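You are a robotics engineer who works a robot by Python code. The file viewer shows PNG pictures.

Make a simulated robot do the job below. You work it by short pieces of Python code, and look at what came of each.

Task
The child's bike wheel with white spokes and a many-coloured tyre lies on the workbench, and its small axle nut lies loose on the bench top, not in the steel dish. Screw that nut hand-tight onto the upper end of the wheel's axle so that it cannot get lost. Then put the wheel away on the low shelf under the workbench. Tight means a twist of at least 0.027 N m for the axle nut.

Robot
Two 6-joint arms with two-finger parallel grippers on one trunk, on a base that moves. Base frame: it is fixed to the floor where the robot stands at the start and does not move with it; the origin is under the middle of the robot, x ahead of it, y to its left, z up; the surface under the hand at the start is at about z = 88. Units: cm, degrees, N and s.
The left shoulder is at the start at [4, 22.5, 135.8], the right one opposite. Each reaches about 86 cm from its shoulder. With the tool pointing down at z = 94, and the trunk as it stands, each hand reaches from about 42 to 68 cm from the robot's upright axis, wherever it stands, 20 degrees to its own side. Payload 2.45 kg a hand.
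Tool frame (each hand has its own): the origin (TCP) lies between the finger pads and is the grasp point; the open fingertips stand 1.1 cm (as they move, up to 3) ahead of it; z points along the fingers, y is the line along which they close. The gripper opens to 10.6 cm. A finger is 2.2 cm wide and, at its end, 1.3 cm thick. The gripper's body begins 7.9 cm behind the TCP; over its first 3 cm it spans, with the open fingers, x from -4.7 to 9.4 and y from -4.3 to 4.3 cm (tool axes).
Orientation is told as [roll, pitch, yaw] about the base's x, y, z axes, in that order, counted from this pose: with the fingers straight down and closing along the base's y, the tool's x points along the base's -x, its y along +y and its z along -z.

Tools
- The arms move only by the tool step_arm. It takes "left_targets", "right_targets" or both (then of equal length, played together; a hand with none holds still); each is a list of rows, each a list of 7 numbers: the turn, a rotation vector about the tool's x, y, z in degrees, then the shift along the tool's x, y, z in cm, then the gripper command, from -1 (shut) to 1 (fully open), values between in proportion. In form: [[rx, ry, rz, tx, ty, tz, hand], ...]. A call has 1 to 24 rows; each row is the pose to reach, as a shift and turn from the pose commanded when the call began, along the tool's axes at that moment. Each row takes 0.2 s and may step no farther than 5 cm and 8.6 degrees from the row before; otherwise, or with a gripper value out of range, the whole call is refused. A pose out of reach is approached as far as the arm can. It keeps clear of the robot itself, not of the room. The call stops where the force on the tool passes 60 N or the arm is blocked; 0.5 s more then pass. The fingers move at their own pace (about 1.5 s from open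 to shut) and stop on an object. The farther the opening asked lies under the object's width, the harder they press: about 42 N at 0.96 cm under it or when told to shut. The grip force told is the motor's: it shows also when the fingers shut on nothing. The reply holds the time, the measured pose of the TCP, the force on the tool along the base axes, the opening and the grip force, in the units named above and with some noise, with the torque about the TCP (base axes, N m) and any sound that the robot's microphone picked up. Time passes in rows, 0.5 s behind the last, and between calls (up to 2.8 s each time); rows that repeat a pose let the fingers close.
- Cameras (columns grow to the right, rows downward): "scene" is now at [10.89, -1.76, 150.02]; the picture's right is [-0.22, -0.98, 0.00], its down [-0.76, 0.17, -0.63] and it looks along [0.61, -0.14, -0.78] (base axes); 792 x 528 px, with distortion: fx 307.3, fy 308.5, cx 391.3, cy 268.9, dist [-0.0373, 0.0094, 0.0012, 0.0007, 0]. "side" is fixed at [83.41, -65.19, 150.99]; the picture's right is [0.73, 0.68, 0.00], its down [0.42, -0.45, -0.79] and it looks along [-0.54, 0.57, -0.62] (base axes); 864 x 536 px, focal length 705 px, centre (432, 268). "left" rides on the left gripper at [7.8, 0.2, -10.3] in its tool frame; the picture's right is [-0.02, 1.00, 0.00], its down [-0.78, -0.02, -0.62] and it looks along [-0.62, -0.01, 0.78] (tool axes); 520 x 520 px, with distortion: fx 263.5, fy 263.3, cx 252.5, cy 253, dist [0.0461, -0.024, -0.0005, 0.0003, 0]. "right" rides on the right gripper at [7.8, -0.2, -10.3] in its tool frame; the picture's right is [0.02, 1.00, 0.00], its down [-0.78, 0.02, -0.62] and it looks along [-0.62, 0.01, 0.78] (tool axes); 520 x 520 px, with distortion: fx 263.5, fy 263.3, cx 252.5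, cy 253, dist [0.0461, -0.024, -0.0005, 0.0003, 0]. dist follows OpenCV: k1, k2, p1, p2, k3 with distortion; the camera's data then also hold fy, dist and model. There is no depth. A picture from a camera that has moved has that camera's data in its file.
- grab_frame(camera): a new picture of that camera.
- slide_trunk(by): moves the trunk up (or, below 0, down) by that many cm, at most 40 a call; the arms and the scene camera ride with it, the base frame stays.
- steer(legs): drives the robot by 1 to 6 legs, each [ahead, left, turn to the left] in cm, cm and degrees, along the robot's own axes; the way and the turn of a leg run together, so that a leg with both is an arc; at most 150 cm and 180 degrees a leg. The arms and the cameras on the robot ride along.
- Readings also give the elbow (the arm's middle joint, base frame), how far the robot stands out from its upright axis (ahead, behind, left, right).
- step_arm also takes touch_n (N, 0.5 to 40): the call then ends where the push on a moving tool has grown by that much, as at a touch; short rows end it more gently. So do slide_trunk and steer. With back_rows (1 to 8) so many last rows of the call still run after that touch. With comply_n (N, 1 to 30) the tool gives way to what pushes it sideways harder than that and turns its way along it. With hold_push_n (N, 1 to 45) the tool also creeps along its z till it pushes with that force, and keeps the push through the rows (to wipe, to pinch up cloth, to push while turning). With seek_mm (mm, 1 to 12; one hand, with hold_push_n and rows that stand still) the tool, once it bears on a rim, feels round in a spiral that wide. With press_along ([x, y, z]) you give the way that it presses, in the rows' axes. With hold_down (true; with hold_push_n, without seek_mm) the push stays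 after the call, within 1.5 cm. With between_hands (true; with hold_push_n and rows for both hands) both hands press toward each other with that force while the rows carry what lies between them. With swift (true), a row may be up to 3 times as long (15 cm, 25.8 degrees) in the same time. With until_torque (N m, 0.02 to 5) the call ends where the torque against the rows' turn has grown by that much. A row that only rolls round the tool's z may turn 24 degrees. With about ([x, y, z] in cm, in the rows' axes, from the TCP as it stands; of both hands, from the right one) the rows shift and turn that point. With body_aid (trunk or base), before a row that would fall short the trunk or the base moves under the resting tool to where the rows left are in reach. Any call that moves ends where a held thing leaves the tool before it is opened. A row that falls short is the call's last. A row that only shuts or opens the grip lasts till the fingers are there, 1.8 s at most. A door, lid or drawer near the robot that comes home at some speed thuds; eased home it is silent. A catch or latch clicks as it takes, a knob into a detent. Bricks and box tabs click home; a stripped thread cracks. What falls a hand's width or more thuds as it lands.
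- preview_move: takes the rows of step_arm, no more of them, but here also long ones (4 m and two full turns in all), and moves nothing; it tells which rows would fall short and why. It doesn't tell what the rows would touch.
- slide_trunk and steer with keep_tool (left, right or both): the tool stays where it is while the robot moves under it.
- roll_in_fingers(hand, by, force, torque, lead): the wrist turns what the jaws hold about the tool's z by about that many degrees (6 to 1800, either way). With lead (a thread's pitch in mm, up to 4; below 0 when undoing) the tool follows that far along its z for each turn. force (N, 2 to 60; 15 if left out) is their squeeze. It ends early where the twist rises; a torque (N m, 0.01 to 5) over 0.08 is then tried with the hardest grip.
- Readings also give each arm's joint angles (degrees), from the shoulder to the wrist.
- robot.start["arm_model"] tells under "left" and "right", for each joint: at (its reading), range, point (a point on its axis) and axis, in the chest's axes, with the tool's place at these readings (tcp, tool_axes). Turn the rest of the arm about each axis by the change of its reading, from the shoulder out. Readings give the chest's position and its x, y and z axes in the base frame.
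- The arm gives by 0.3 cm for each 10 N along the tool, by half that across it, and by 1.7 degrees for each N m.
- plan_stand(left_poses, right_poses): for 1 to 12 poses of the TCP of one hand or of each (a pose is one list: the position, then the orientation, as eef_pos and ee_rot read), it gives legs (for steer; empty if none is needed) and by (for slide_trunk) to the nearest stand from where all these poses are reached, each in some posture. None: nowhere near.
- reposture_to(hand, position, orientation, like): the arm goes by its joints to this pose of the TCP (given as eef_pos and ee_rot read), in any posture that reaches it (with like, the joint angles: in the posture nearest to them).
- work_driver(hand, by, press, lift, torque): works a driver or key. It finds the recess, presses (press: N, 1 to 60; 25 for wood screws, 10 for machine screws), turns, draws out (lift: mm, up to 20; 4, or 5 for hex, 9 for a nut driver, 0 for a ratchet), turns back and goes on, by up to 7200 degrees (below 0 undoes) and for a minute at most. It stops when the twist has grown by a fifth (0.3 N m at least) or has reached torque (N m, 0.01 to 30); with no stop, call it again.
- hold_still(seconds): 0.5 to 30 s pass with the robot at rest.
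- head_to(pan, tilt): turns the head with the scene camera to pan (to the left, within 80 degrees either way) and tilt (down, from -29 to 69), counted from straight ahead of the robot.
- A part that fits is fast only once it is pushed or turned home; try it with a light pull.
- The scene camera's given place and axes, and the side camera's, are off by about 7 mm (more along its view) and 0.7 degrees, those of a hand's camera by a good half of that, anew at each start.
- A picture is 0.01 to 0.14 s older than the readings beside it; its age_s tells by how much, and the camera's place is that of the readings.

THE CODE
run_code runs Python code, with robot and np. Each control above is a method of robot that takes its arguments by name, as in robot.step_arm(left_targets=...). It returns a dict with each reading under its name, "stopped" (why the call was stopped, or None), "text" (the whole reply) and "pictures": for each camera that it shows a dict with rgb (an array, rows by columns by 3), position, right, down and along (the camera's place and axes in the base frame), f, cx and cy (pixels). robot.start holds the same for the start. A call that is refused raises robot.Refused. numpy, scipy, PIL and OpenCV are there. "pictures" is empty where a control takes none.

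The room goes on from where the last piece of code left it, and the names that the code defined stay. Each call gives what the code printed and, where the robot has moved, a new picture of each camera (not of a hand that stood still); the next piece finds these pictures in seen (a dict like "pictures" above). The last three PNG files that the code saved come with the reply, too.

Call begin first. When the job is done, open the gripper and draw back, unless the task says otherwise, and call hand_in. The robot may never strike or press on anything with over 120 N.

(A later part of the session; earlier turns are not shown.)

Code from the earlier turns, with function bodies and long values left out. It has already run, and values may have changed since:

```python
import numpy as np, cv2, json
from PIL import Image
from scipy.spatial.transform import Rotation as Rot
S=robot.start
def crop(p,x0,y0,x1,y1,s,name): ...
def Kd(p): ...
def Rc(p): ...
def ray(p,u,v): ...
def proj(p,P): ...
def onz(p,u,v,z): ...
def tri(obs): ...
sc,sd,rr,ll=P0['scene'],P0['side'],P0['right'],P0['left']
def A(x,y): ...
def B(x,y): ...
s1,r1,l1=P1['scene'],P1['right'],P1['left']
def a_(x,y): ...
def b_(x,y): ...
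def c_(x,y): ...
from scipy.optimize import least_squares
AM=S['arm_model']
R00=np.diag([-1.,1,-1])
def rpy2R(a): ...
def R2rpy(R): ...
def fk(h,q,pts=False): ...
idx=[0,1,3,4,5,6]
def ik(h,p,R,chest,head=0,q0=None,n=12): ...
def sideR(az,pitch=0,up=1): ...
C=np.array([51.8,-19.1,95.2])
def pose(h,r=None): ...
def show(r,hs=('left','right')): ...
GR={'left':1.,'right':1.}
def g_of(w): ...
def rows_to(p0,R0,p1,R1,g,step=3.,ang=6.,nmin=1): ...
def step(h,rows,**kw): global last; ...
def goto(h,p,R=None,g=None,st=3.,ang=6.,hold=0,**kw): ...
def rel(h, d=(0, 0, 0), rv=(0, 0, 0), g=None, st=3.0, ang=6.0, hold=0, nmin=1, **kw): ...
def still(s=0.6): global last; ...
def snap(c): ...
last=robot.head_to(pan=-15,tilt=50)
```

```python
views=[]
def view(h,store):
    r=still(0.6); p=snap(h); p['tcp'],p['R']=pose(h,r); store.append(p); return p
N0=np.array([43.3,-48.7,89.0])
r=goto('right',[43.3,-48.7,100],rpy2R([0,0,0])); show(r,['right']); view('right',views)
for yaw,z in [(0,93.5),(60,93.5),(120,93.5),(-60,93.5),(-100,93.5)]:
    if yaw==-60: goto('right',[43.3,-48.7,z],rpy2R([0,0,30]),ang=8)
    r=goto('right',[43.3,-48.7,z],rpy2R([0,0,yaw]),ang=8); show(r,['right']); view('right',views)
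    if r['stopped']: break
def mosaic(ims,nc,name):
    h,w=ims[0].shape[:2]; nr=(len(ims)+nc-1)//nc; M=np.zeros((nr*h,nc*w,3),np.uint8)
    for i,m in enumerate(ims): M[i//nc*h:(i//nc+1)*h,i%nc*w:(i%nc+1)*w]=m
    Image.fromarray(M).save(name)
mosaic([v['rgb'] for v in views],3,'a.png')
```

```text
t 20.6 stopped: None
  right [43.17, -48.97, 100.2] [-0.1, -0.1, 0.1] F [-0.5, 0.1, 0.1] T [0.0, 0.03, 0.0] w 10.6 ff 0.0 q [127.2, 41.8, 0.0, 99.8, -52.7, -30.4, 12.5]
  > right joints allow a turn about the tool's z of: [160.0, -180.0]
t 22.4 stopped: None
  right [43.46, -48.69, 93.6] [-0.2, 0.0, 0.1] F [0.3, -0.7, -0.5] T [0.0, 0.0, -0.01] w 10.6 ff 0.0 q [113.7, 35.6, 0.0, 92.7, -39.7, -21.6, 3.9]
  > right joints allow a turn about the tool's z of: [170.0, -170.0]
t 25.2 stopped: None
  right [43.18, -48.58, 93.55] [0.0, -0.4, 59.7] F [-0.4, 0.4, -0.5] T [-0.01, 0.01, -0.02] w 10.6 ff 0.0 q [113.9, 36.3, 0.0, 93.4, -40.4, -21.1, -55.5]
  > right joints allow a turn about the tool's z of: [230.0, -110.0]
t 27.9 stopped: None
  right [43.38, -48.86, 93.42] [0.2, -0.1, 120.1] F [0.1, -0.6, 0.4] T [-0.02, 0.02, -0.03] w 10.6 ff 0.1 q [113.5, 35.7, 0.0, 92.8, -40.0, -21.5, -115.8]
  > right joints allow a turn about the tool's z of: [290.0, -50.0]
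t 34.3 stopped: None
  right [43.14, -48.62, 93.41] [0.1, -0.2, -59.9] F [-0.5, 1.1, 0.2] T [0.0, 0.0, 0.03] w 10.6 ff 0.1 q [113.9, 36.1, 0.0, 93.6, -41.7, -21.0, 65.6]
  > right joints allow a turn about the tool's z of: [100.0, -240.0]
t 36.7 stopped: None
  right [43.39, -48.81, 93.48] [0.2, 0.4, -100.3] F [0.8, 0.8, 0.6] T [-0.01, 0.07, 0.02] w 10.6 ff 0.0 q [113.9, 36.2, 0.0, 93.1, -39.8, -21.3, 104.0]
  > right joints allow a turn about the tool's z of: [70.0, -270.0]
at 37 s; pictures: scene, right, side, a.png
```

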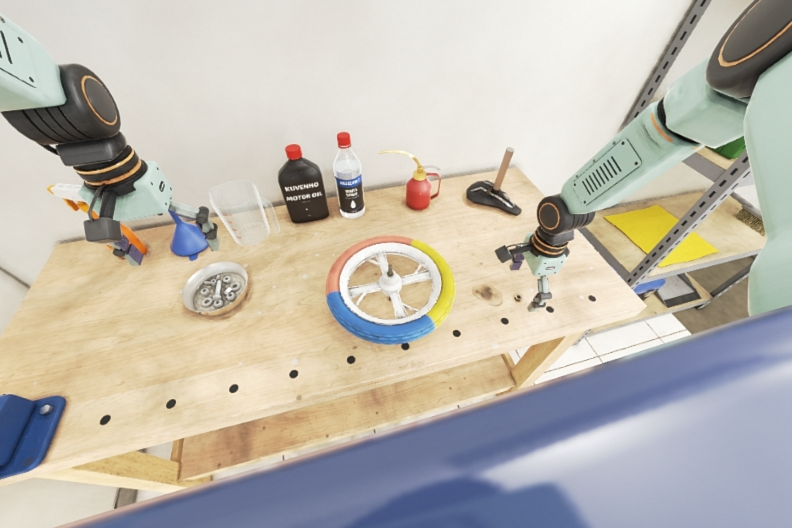

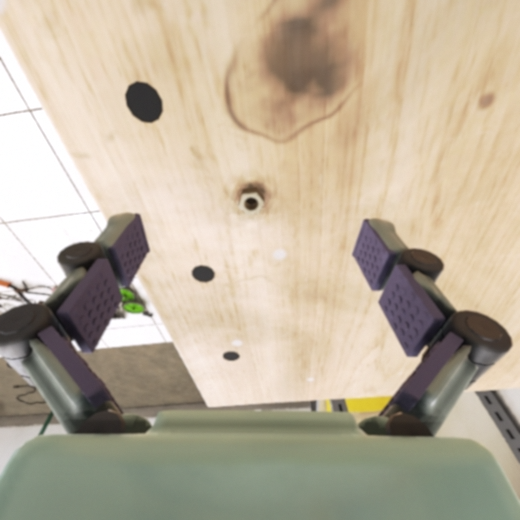

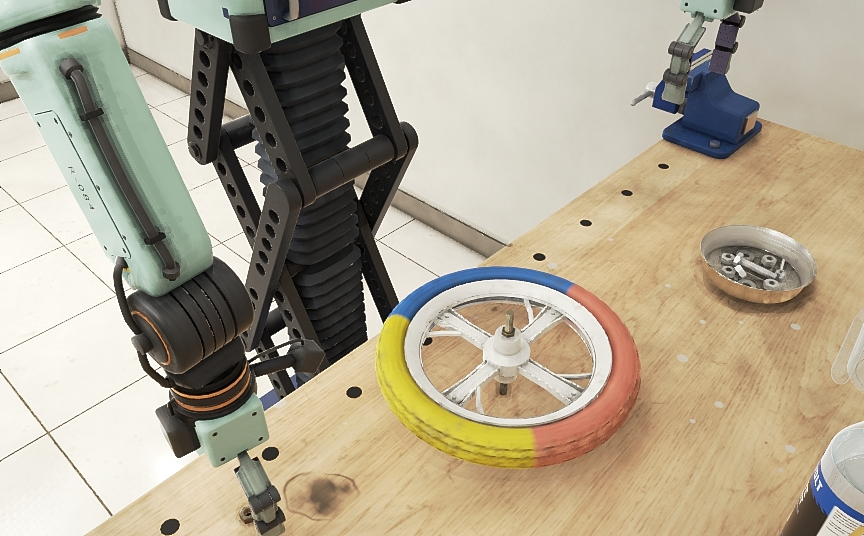

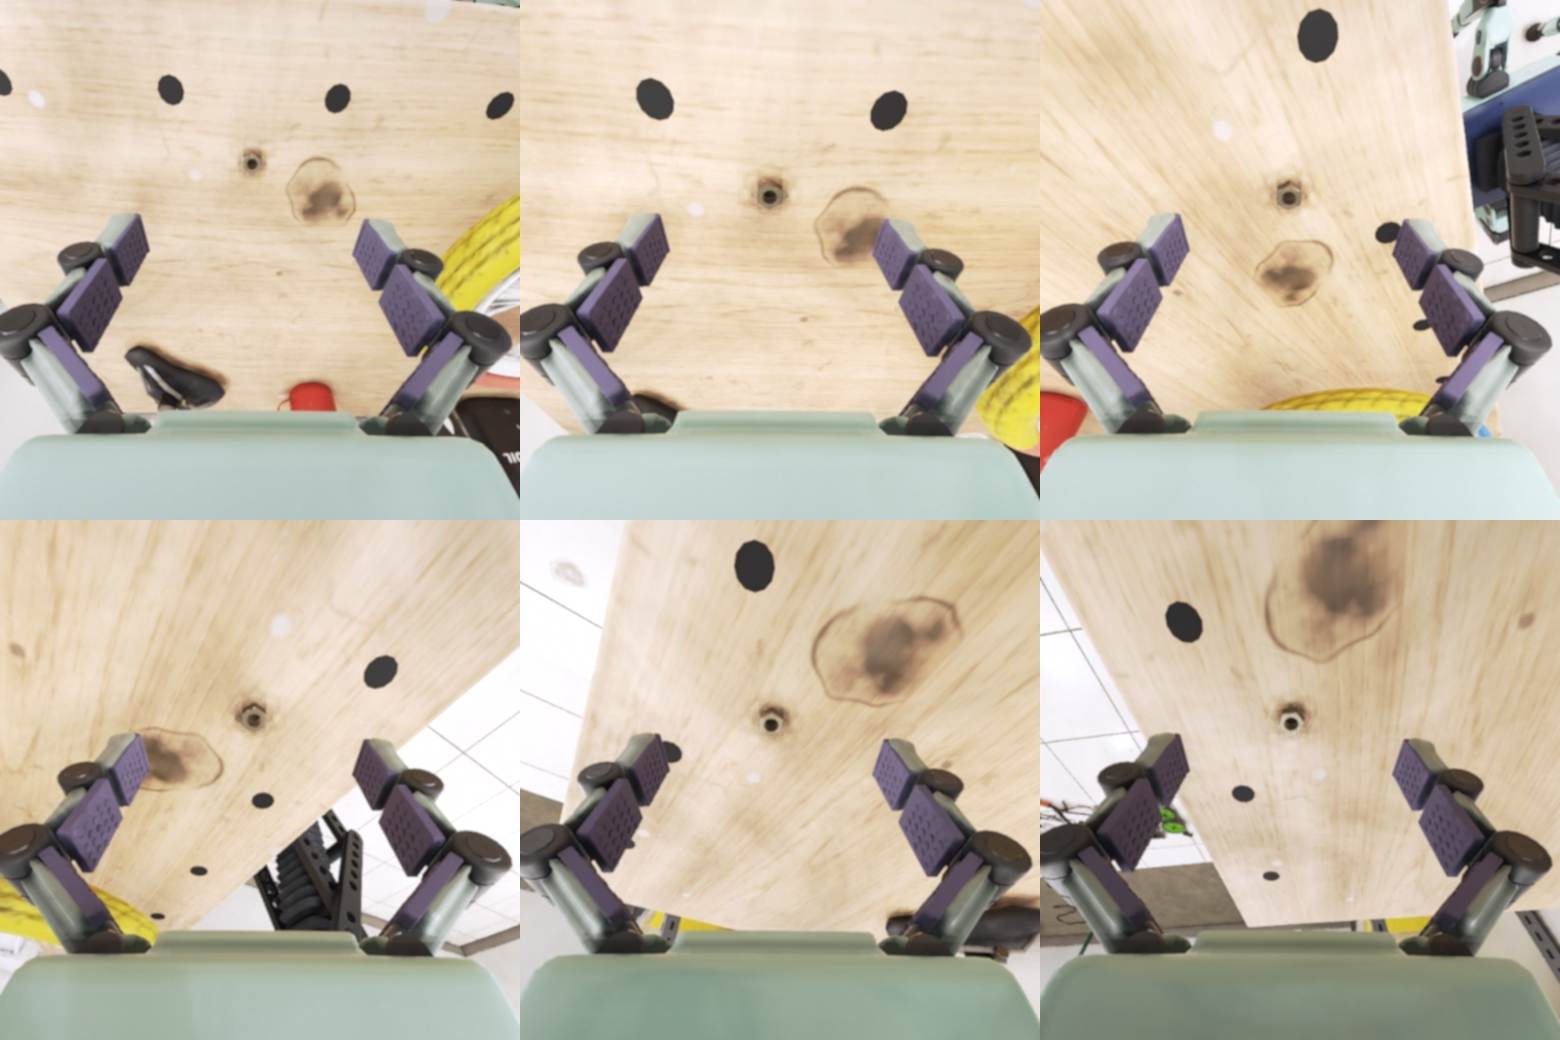

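```python
from scipy import ndimage as ndi
def blob(p,u,v,rad,thr=None,dark=True):
    g=p['rgb'].astype(float).mean(2); u0,v0=int(round(u)),int(round(v))
    y0,y1,x0,x1=max(0,v0-rad),v0+rad+1,max(0,u0-rad),u0+rad+1
    w=g[y0:y1,x0:x1]; c=ndi.uniform_filter(w,3)[v0-y0,u0-x0]
    t=thr or (c+np.percentile(w,85))/2
    lab,n=ndi.label(w<t); m=lab==lab[v0-y0,u0-x0]; cy,cx=ndi.center_of_mass(m); return cx+x0,cy+y0,m.sum()
obs={'h1':[(0,171,89),(1,135,99),(2,278,35),(4,None,None),(5,203,273)],
     'h2':[(0,337,98),(1,369,110),(3,380,152),(4,234,46),(5,144,102)],
     'h3':[(0,500,105),(3,262,280)],
     'h4':[(3,199,351)],
     }
# identify by back-projection
for k,L in obs.items():
    for i,u,v in L:
        if u is None: continue
        b=blob(views[i],u,v,32); print(k,i,np.round(b,1),onz(views[i],b[0],b[1],88.3).round(2))
ims=[]
for v in views:
    c=proj(v,[43.3,-48.7,89]); u0,v0=int(c[0]),int(c[1]); print(u0-30,v0-30)
    ims.append(np.array(Image.fromarray(v['rgb'][v0-30:v0+30,u0-30:u0+30]).resize((480,480),Image.BICUBIC)))
mosaic(ims,3,'a.png')
for v in views: print((v['R'].T@(v['position']-v['tcp'])).round(2),(v['R'].T@v['along']).round(3))
```

```text
h1 0 [170.3  89.4 596. ] [ 38.21 -54.96  88.3 ]
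h1 1 [ 134.5   98.7 1185. ] [ 38.21 -54.91  88.3 ]
h1 2 [ 277.3   35.2 1700. ] [ 38.32 -55.05  88.3 ]
h1 5 [202.9 273.3 292. ] [ 38.24 -54.69  88.3 ]
h2 0 [337.2  98.  569. ] [ 38.45 -42.96  88.3 ]
h2 1 [ 368.5  110.3 1095. ] [ 38.47 -42.88  88.3 ]
h2 3 [380.3 151.4 839. ] [ 38.54 -55.01  88.3 ]
h2 4 [ 234.1   45.5 1611. ] [ 38.53 -42.65  88.3 ]
h2 5 [ 143.7  101.7 1150. ] [ 38.53 -42.66  88.3 ]
h3 0 [499.6 105.3 521. ] [ 38.7  -31.02  88.3 ]
h3 3 [262.3 280.3 272. ] [ 38.77 -42.91  88.3 ]
h4 3 [198.4 350.6 128. ] [ 38.99 -30.75  88.3 ]
225 136
224 169
220 174
221 174
224 175
224 171
[  7.76  -0.28 -10.38] [-0.622  0.015  0.783]
[  7.79  -0.19 -10.34] [-0.622  0.014  0.783]
[  7.88  -0.19 -10.24] [-0.621  0.014  0.784]
[  7.68  -0.12 -10.36] [-0.621  0.013  0.783]
[  7.72  -0.18 -10.26] [-0.621  0.013  0.784]
[  7.74  -0.36 -10.35] [-0.622  0.013  0.783]
at 37 s; pictures: a.png
```

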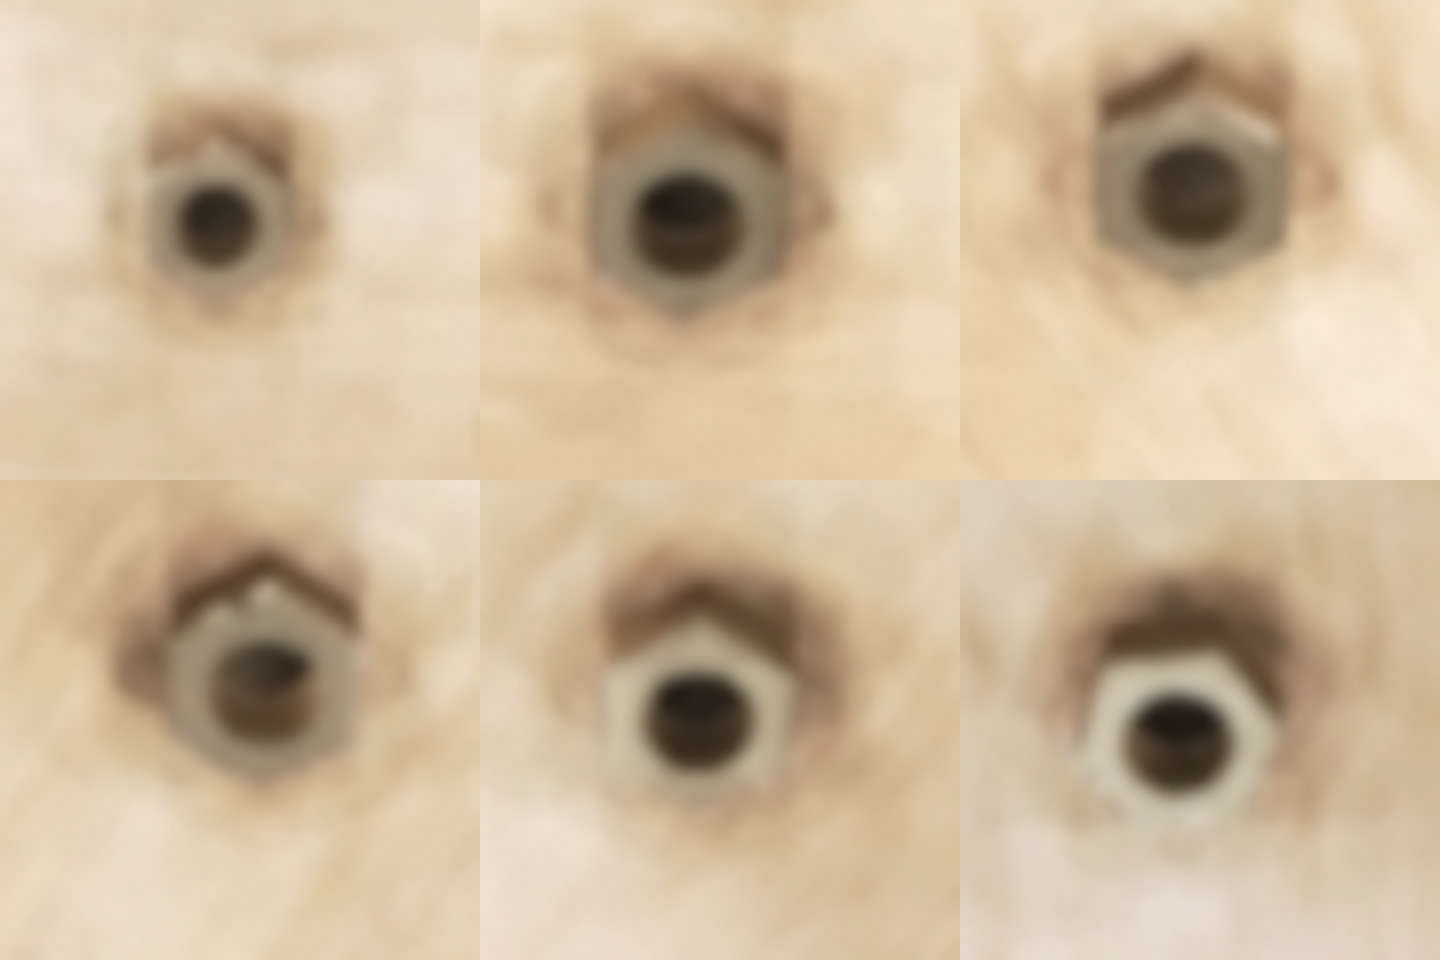

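```python
nutpx=[(225,136,217,224),(224,169,207,224),(220,174,232,195),(221,174,262,213),(224,175,218,241),(224,171,218,264)]
O=[]
for i,(x0,y0,a,b) in enumerate(nutpx): O.append((i,0,x0+a/8-.5,y0+b/8-.5))
O+=[(0,1,170.3,89.4),(1,1,134.5,98.7),(2,1,277.3,35.2),(5,1,202.9,273.3),(3,1,380.3,151.4),(0,2,337.2,98),(1,2,368.5,110.3),(4,2,234.1,45.5),(5,2,143.7,101.7),(3,2,262.3,280.3),(0,3,499.6,105.3),(3,3,198.4,350.6)]
def corr(p,c):
    q=dict(p); R=Rc(p); q['position']=np.array(p['position'])+R@c[:3]; R2=R@Rot.from_rotvec(c[3:6],degrees=True).as_matrix()
    q['right'],q['down'],q['along']=R2.T; return q
def f(x):
    c=x[:6]; P=x[6:18].reshape(4,3); dv=x[18:].reshape(-1,3); res=[]
    for i,j,u,v in O:
        res+=list((proj(corr(views[i],c),P[j]-dv[i])-[u,v])/0.5)
    res+=list(c[:3]/0.3)+list(c[3:]/0.4)+list(dv.ravel()/0.06)+[(P[1,2]-P[2,2])/.01,(P[3,2]-P[2,2])/.01]
    return res
x0=np.r_[np.zeros(6),43.3,-48.7,89,38.3,-55,88.3,38.5,-43,88.3,38.7,-31,88.3,np.zeros(18)]
s=least_squares(f,x0); print(s.cost,s.x[:6]); print(s.x[6:18].reshape(4,3)); print(s.x[18:].reshape(-1,3))
print(np.sqrt(np.diag(np.linalg.inv(s.jac.T@s.jac)))[:18])
CR=s.x[:6].copy(); NUT=s.x[6:9].copy()
for k in range(6):
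    r=still(0.5); p=snap('right'); print(r['right_eef_pos'],r['right_ee_rot'],r['chest position'],p['position'],np.round(blob(p,144,102,32),2))
```

```text
4.23326258432866 [0.022 0.196 0.165 0.169 0.137 0.1  ]
[[ 43.202 -48.936  89.118]
 [ 38.386 -54.835  88.323]
 [ 38.649 -42.849  88.324]
 [ 38.894 -30.876  88.324]]
[[ 0.004  0.021  0.014]
 [-0.027 -0.023 -0.016]
 [ 0.016  0.006  0.01 ]
 [-0.024  0.022 -0.047]
 [-0.039 -0.052  0.036]
 [ 0.07   0.026  0.004]]
[0.083 0.206 0.245 0.191 0.292 0.34  0.031 0.031 0.381 0.091 0.098 0.391
 0.086 0.098 0.391 0.143 0.247 0.391]
[43.4, -48.8, 93.48] [0.0, 0.3, -100.2] [0.62, -6.12, 135.83] [ 44.41 -41.17 103.87] [ 143.44  101.92 1151.  ]
[43.4, -48.8, 93.48] [0.0, 0.3, -100.2] [0.63, -6.12, 135.83] [ 44.41 -41.17 103.87] [ 143.4  102.  1151. ]
[43.39, -48.8, 93.49] [0.1, 0.3, -100.2] [0.61, -6.13, 135.83] [ 44.4  -41.17 103.87] [ 143.61  101.89 1149.  ]
[43.39, -48.81, 93.48] [0.0, 0.3, -100.2] [0.61, -6.13, 135.83] [ 44.4  -41.18 103.87] [ 143.56  101.79 1152.  ]
[43.4, -48.8, 93.48] [0.0, 0.3, -100.2] [0.62, -6.13, 135.83] [ 44.4  -41.17 103.87] [ 143.43  101.89 1150.  ]
[43.4, -48.8, 93.48] [0.0, 0.3, -100.2] [0.62, -6.12, 135.83] [ 44.4  -41.17 103.87] [ 143.45  101.92 1150.  ]
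at 40 s; pictures: scene, side
```

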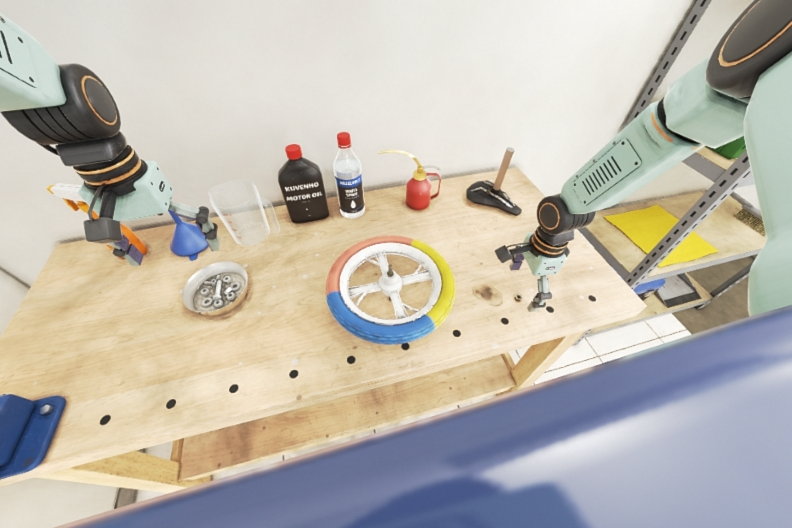

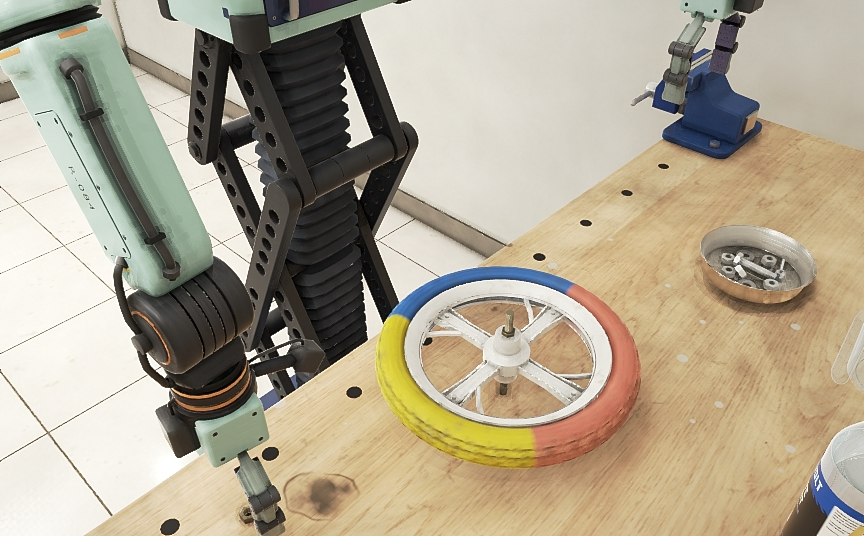

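```python
goto('right',[43.3,-48.7,108],rpy2R([0,0,-30]),ang=8)
av=[]
for yaw,z in [(0,108),(0,105),(70,105),(-70,105)]:
    r=goto('right',[51.7,-19.2,z],rpy2R([0,0,yaw]),ang=8); show(r,['right']); view('right',av)
    if r['stopped']: break
mosaic([v['rgb'] for v in av],2,'a.png')
ims=[]
for v in av:
    c=proj(corr(v,CR),[51.7,-19.2,99.5]); u0,v0=int(c[0]),int(c[1]); print(u0-40,v0-40)
    ims.append(np.array(Image.fromarray(v['rgb'][v0-40:v0+40,u0-40:u0+40]).resize((640,640),Image.BICUBIC)))
mosaic(ims,2,'b.png')
```

```text
t 45.7 stopped: None
  right [51.69, -19.43, 107.99] [-0.2, 0.3, 0.1] F [-0.6, 0.0, -1.0] T [-0.05, -0.01, 0.03] w 10.6 ff 0.1 q [129.1, -16.5, 0.0, 92.3, 17.0, -37.3, -1.2]
  > right joints allow a turn about the tool's z of: [170.0, -170.0]
t 47.2 stopped: None
  right [51.74, -19.07, 105.01] [0.3, -0.1, 0.2] F [-0.4, 0.1, 0.6] T [0.01, -0.02, 0.0] w 10.6 ff 0.1 q [125.1, -16.5, 0.0, 91.4, 17.4, -33.7, -1.5]
  > right joints allow a turn about the tool's z of: [170.0, -170.0]
t 50.2 stopped: None
  right [51.63, -19.02, 105.25] [0.1, 0.2, 69.6] F [-0.5, 0.4, -0.1] T [-0.02, 0.02, 0.01] w 10.6 ff 0.1 q [125.2, -16.6, 0.0, 91.2, 16.9, -34.2, -70.4]
  > right joints allow a turn about the tool's z of: [240.0, -100.0]
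t 54.9 stopped: None
  right [51.71, -19.39, 104.93] [0.1, -0.1, -69.7] F [0.0, -0.4, -0.1] T [0.0, 0.01, 0.0] w 10.6 ff 0.0 q [124.9, -16.1, 0.0, 91.1, 16.3, -33.8, 68.9]
  > right joints allow a turn about the tool's z of: [100.0, -240.0]
213 136
207 154
208 150
211 152
at 55 s; pictures: scene, right, side, a.png, b.png
```

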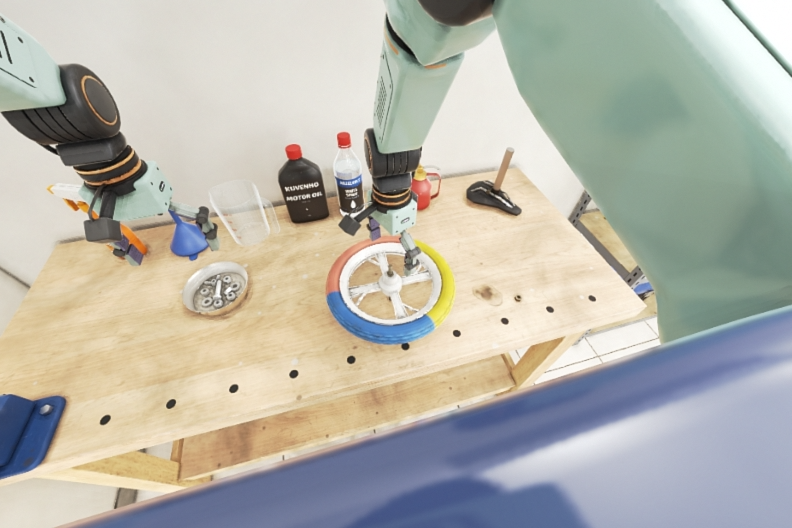

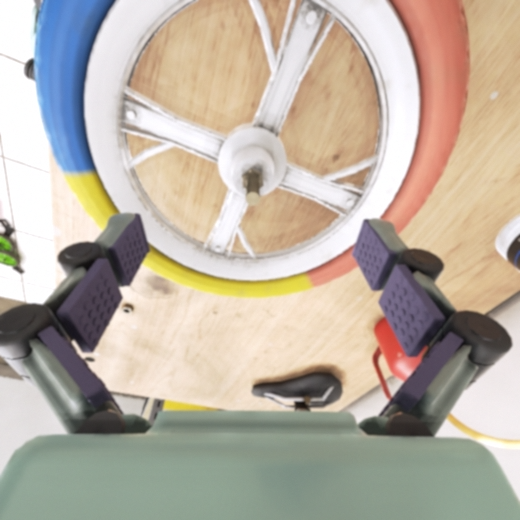

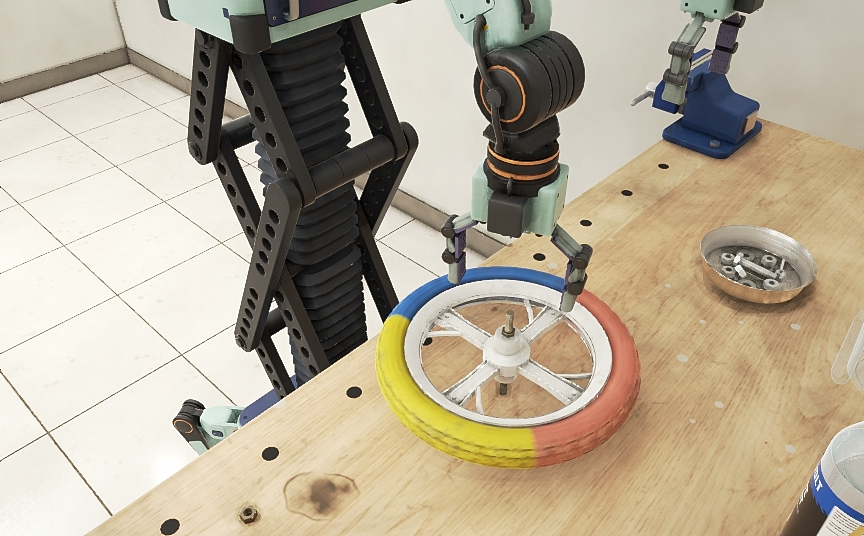

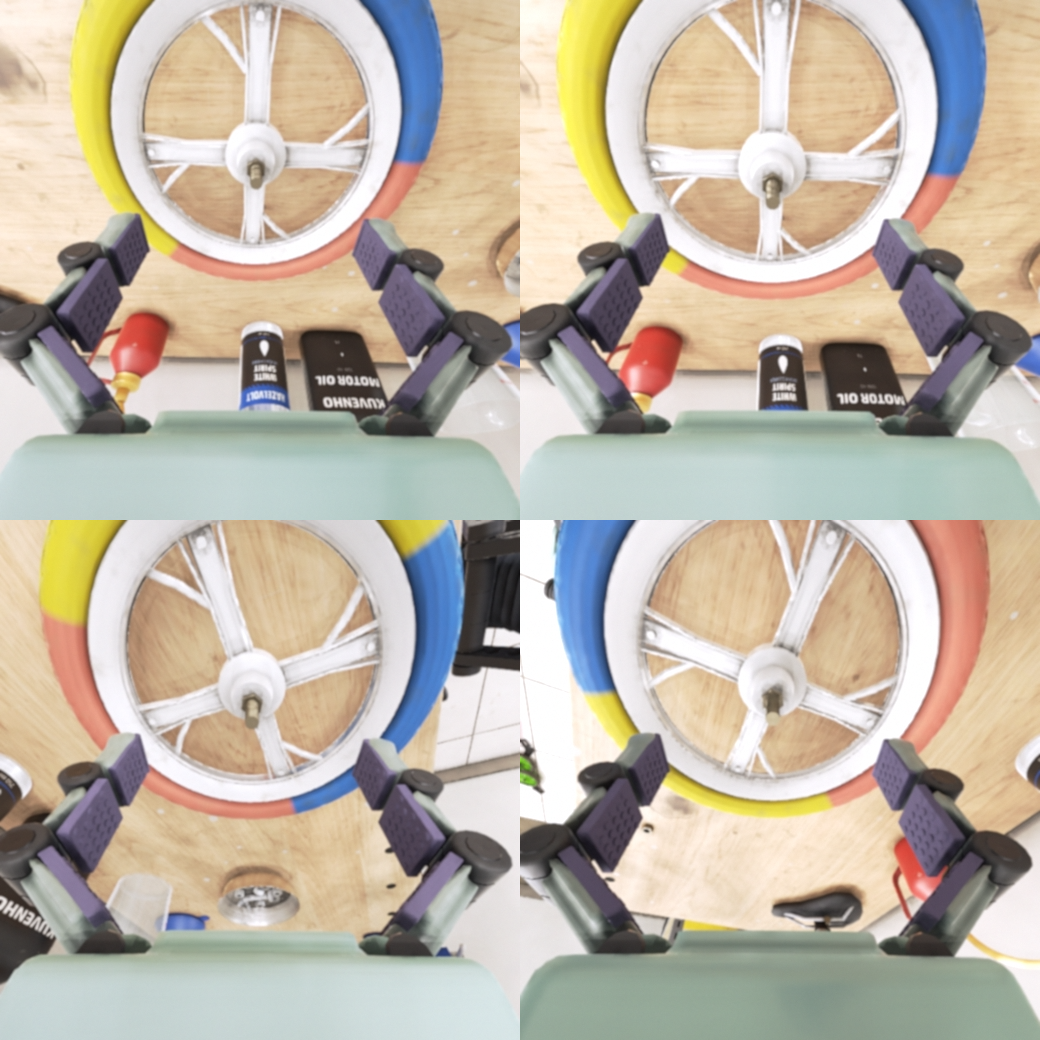

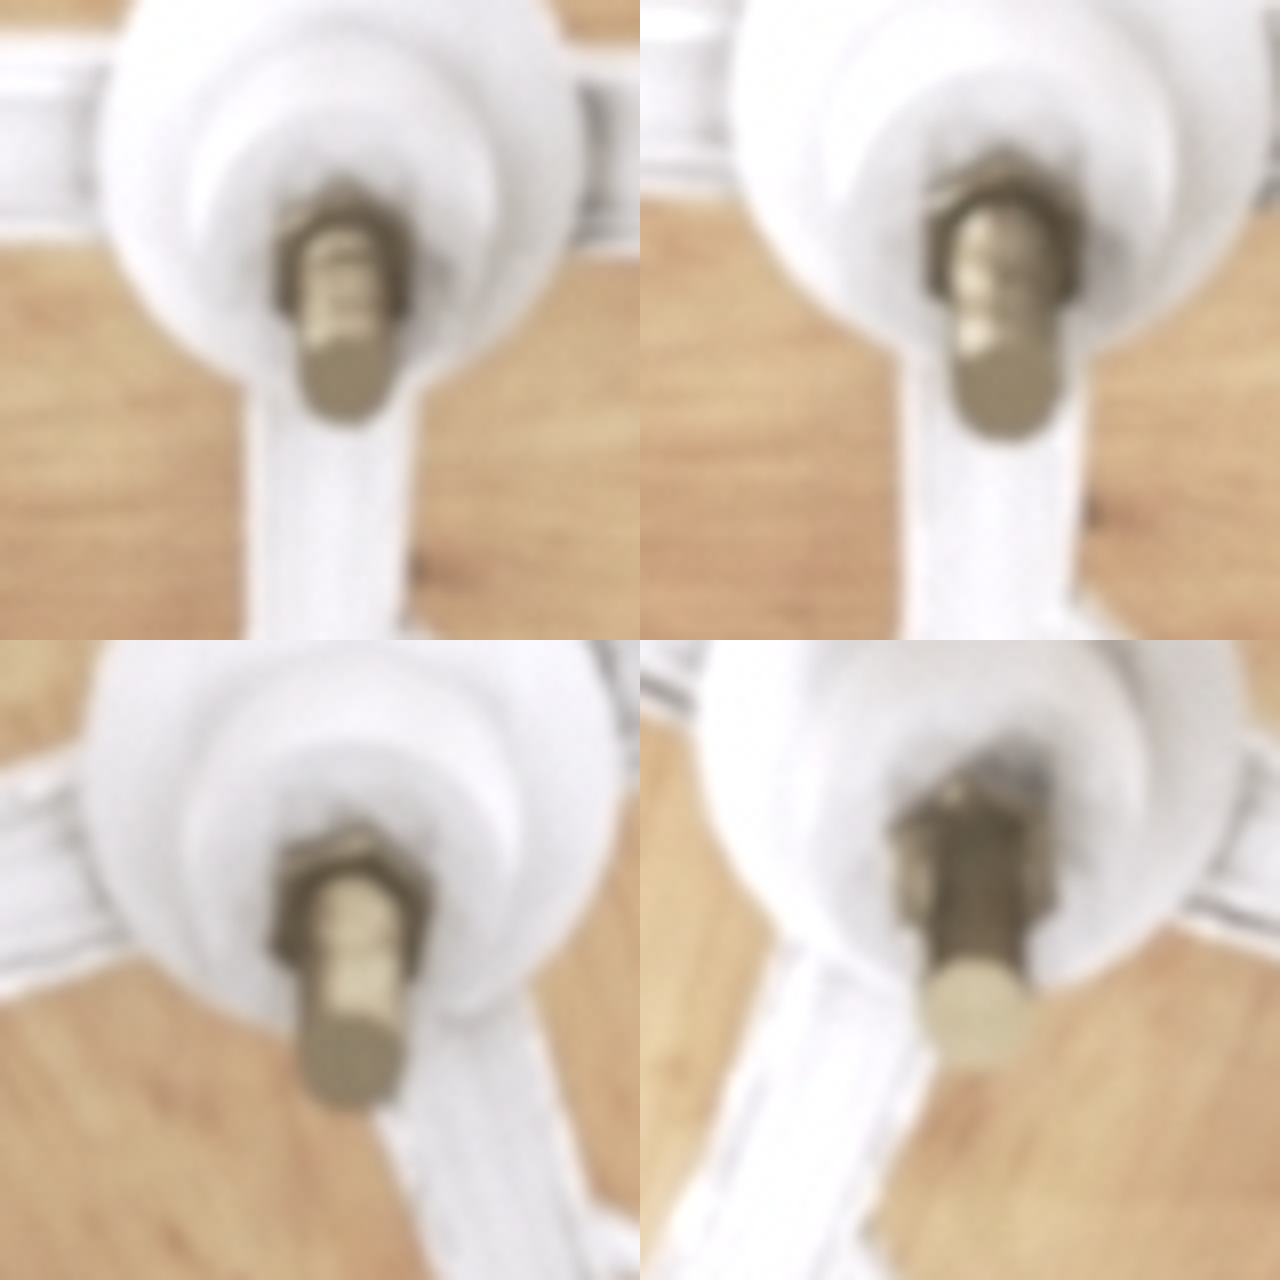

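```python
avc=[corr(v,CR) for v in av]
org=[(213,136),(207,154),(208,150),(211,152)]
top=[(345,382),(366,391),(352,422),(338,372)]
cone=[(343,272),(364,251),(353,290),(336,225)]
def T(L): return tri([(p,o[0]+a/8-.5,o[1]+b/8-.5) for p,o,(a,b) in zip(avc,org,L)])
print(T(top),T(cone))
# rim / tyre border and tyre outline, by colour
def tyremask(rgb):
    hsv=cv2.cvtColor(rgb,cv2.COLOR_RGB2HSV).astype(int); H,Sa,V=hsv[...,0],hsv[...,1],hsv[...,2]
    return ((H>=24)&(H<=34)&(Sa>110))|((H>=98)&(H<=114)&(Sa>90)&(V>120))|(((H<=9)|(H>175))&(Sa>70))
def circ(c,r,n=None,N=180):
    a=np.linspace(0,2*np.pi,N,endpoint=False); return np.array(c)+r*np.stack([np.cos(a),np.sin(a),0*a],1)
print('seam y/r',tri([(avc[0],178,247),(avc[1],166,258),(avc[2],87,105),(avc[3],309,274)]))
print('seam b/r',tri([(avc[0],394,163),(avc[1],408,175),(avc[2],293,279)]))
print('seam b/y',tri([(avc[2],402,37),(avc[3],96,172)]))
ims=[]
for p in avc[1:]+[sd]:
    im=cv2.resize(p['rgb'],None,fx=1.5,fy=1.5)
    for r_,z,col in [(11.5,96.2,(255,0,0)),(15,94.5,(0,160,0))]:
        for u,v in proj(p,circ([51.75,-19.4,z],r_)):
            if abs(u)<2000 and abs(v)<2000: cv2.circle(im,(int(u*1.5),int(v*1.5)),1,col,-1)
    ims.append(im[:780,:780] if p is not sd else im[:780,400:1180])
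mosaic(ims,2,'a.png')
```

```text
(array([ 51.65, -18.98, 100.74]), [0.07, 0.07, 0.06, 0.06]) (array([ 51.64, -18.95,  98.17]), [0.09, 0.03, 0.05, 0.05])
seam y/r (array([ 60.42, -26.74,  96.06]), [0.39, 0.39, 0.34, 0.33])
seam b/r (array([51.29, -7.86, 96.87]), [0.15, 0.09, 0.17])
seam b/y (array([ 41.02, -23.54,  96.01]), [0.04, 0.04])
at 55 s; pictures: a.png
```

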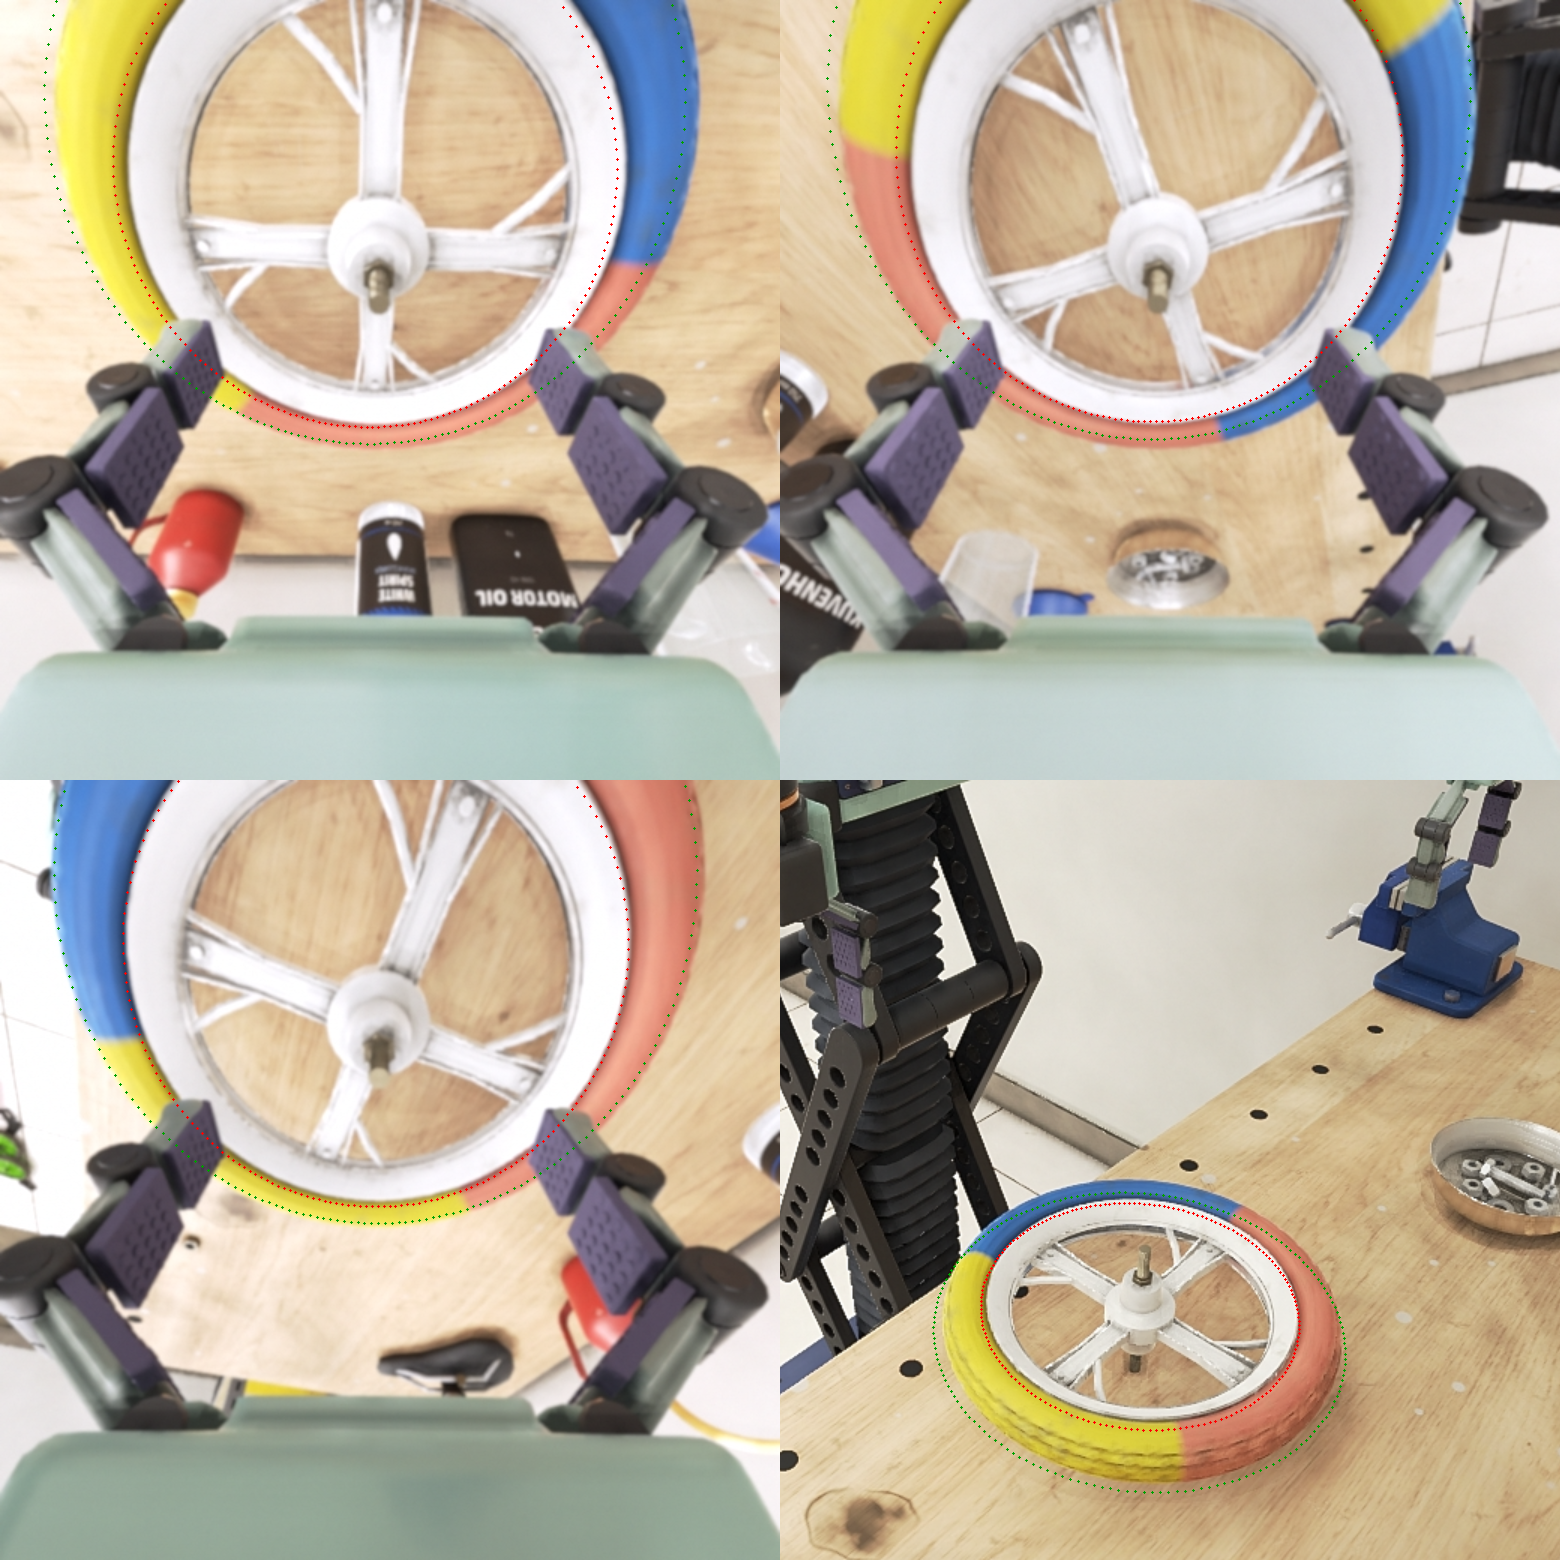

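```python
AX=np.array([51.65,-18.98,100.74]); WC=np.array([51.65,-18.98,94.5])
r=goto('right',[50,-28,112],rpy2R([0,0,0]),ang=8); show(r,['right'])
RL=sideR(-48,0,-1); zl=RL[:,2]; ch=np.array(last['chest position'])
for rad,dz in [(23,14),(23,0),(13,0)]:
    sol=ik('left',WC-zl*rad+[0,0,dz],RL,ch,-0.5,q0=[78,-15,0,93,-30,100,80]); print(rad,dz,sol, fk('left',sol[0][0],True)[2][[3,5]]+ch)
pre=WC-zl*23+[0,0,14]
q1=ik('left',pre,RL,ch,-0.5,q0=[78,-15,0,93,-30,100,80])[0][0]
qa=np.array(last['left_joint angles'])
for t in np.linspace(0,1,6):
    Tt,RR,Pp=fk('left',qa+(q1-qa)*t,True); print(t,Tt+ch,Pp[5]+ch)
print(pre,R2rpy(RL))
```

```text
t 57.8 stopped: None
  right [49.98, -27.98, 112.02] [0.1, -0.4, -0.2] F [-0.2, 0.5, -0.7] T [-0.01, 0.02, 0.01] w 10.6 ff 0.1 q [136.8, -2.0, 0.0, 100.7, 2.6, -35.8, -1.1]
  > right joints allow a turn about the tool's z of: [170.0, -170.0]
23 14 [(array([ 96.3,  -6.4,   0. , 130.8, -47.4, 115. ,  65.9]), np.float64(0.054))] [[ 37.11   12.686 136.275]
 [ 21.861  14.724 108.64 ]]
23 0 [(array([ 72.8,  -3.8,   0. , 102.9, -47.7, 110.5,  67.4]), np.float64(0.0))] [[ 34.766  14.156 123.255]
 [ 21.578  14.426  94.508]]
13 0 [(array([ 76.6, -15.9,   0. ,  93. , -32.7, 101.5,  78.4]), np.float64(0.0))] [[ 34.385   7.404 125.549]
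 [ 28.322   7.032  94.509]]
0.0 [ 51.771  16.31  115.639] [ 51.819  16.31  137.339]
0.2 [ 54.505  16.584 107.207] [ 48.46   15.679 128.028]
0.4 [ 54.296  12.795 101.697] [ 43.25   15.214 120.218]
0.6000000000000001 [50.31   6.315 99.725] [ 36.694  14.91  114.272]
0.8 [ 43.43    0.415 102.179] [ 29.367  14.752 110.398]
1.0 [ 36.315  -1.46  108.472] [ 21.861  14.724 108.64 ]
[ 36.26   -1.888 108.5  ] [-90.   0.  42.]
at 58 s; pictures: scene, right, side
```

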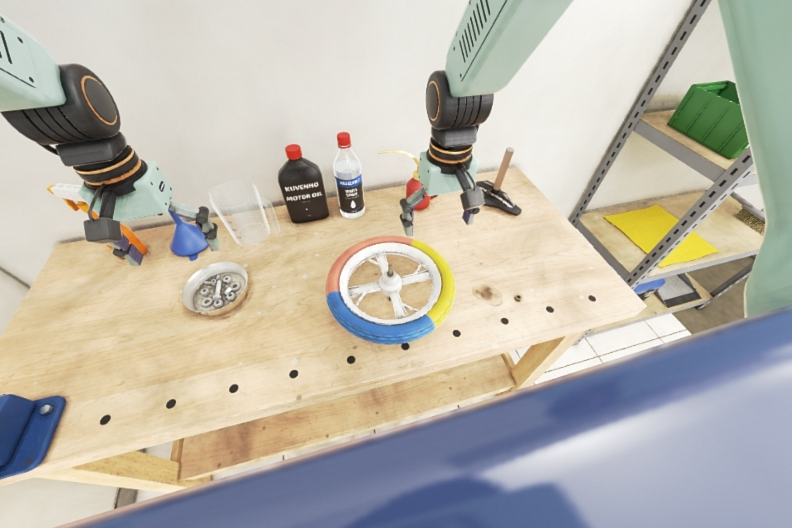

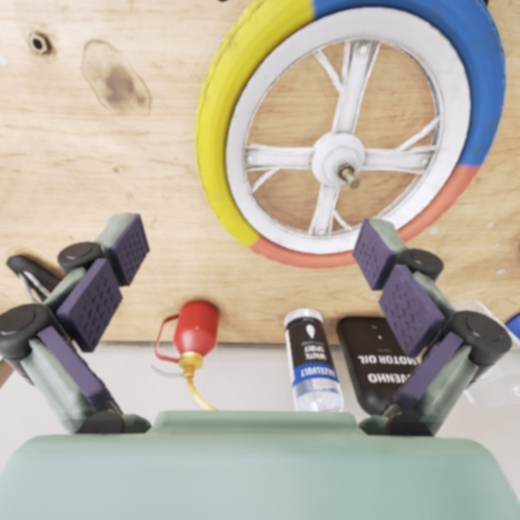

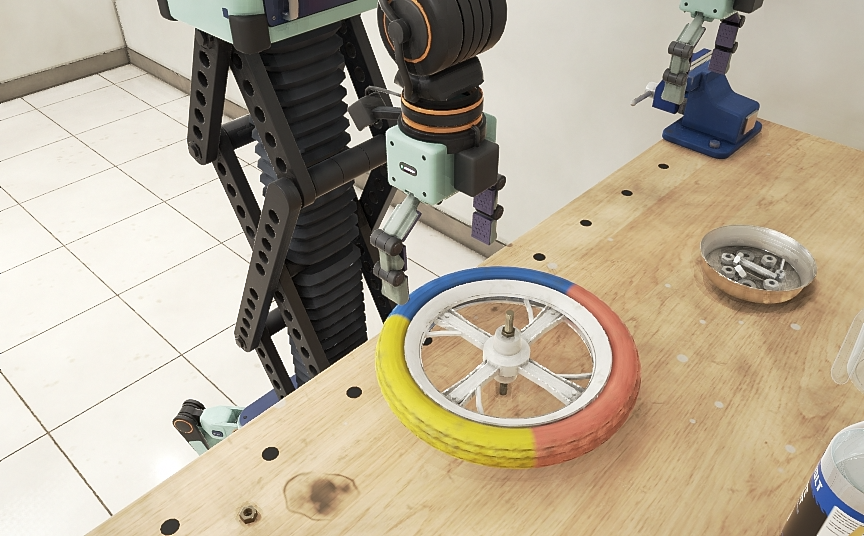

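```python
RL=sideR(-52,0,-1); zl=RL[:,2]
Rm=rpy2R([0,-80,0])
wp=[(np.array([57,16.2,109.]),Rm),(np.array([56,14,106.]),sideR(-5,0,-1)),(WC-zl*22+[0,0,8],RL)]
q=np.array(last['left_joint angles']); p0,R0=pose('left'); allrows=[]
pa,Ra=p0,R0
for p,R in wp:
    for t in np.linspace(0.25,1,4):
        Rt=Ra@Rot.from_rotvec(Rot.from_matrix(Ra.T@R).as_rotvec()*t).as_matrix()
        q,c=ik('left',pa+(p-pa)*t,Rt,ch,-0.5,q0=q)[0]; print(q,c)
    allrows.append(list(Rot.from_matrix(R0.T@R).as_rotvec(degrees=True))+list(R0.T@(p-p0))+[0.2]); pa,Ra=p,R
print(robot.preview_move(left_targets=[[float(x) for x in r] for r in allrows])['text'])
```

```text
[143.    0.5   0.  111.8  -2.3 -11.3   2. ] 0.0
[139.    0.6   0.  122.2   1.   23.1  -1.3] 0.0
[127.    0.6   0.  124.7   0.2  57.6  -0.5] 0.0
[110.7   0.5   0.  117.4   0.   86.7  -0.2] 0.0
[108.3   1.8   0.  116.2  -3.8  89.4  21.7] 0.0
[105.2   2.1   0.  114.3  -6.1  93.   43.8] 0.0
[101.8   1.4   0.  112.   -6.3  97.1  66.3] 0.0
[ 98.4  -0.3   0.  109.4  -4.3 101.   89.2] 0.0
[ 95.8   0.8   0.  113.6 -17.8 107.   84.6] 0.0
[ 93.    1.3   0.  115.9 -31.3 109.8  78.3] 0.0
[ 90.3   0.6   0.  116.8 -43.5 109.9  72.1] 0.0
[ 88.   -1.7   0.  116.6 -53.4 108.   67.3] 0.0
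every row is in reach
at 58 s; pictures: scene, side
```

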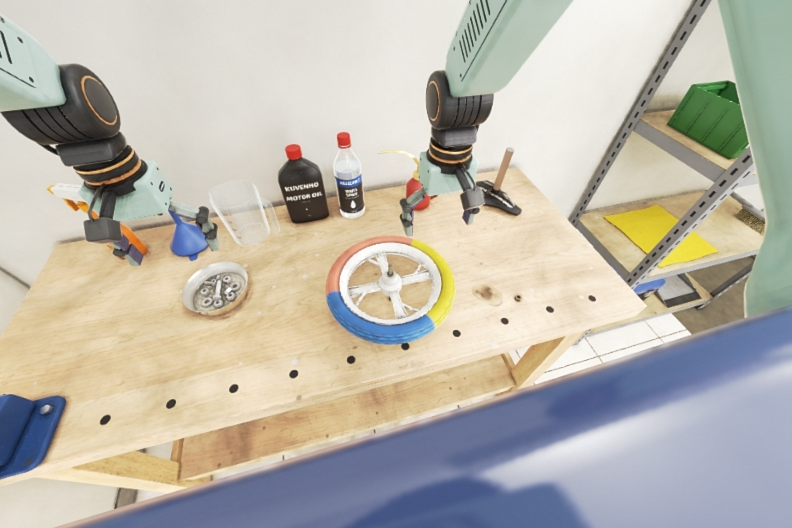

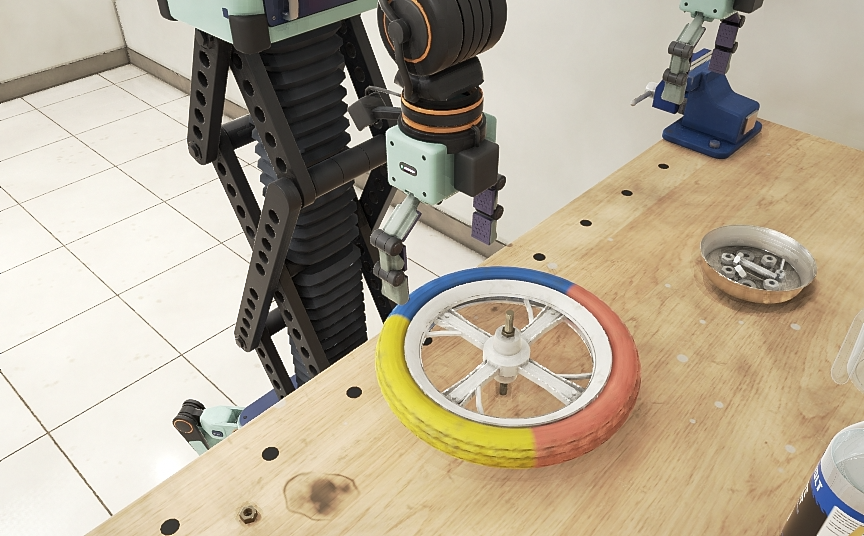

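```python
for p,R in wp:
    r=goto('left',p,R,g=g_of(6.4),ang=6); show(r,['left'])
    if r['stopped'] or np.linalg.norm(pose('left')[0]-p)>1: break
```

```text
t 61.2 stopped: None
  left [57.14, 16.15, 108.95] [-0.8, -79.9, 0.7] F [0.8, 0.2, 0.4] T [0.02, -0.01, 0.03] w 6.44 ff 0.0 q [110.6, 0.0, 0.0, 116.9, 0.3, 86.2, 0.1]
  > left joints allow a turn about the tool's z of: [170.0, -170.0]
t 64.8 stopped: None
  left [56.05, 13.95, 106.12] [-90.3, -0.2, 85.1] F [0.0, 0.3, -1.0] T [0.01, 0.05, -0.03] w 6.44 ff 0.0 q [98.1, -0.7, 0.0, 108.8, -3.9, 101.0, 89.2]
  > left joints allow a turn about the tool's z of: [260.0, -80.0]
t 67.1 stopped: None
  left [37.8, -1.56, 102.43] [-90.0, 0.1, 38.2] F [-0.3, 0.3, -0.8] T [-0.01, -0.02, -0.03] w 6.44 ff 0.0 q [87.8, -1.8, 0.0, 116.8, -53.3, 108.1, 67.2]
  > left joints allow a turn about the tool's z of: [240.0, -100.0]
at 67 s; pictures: scene, left, side
```

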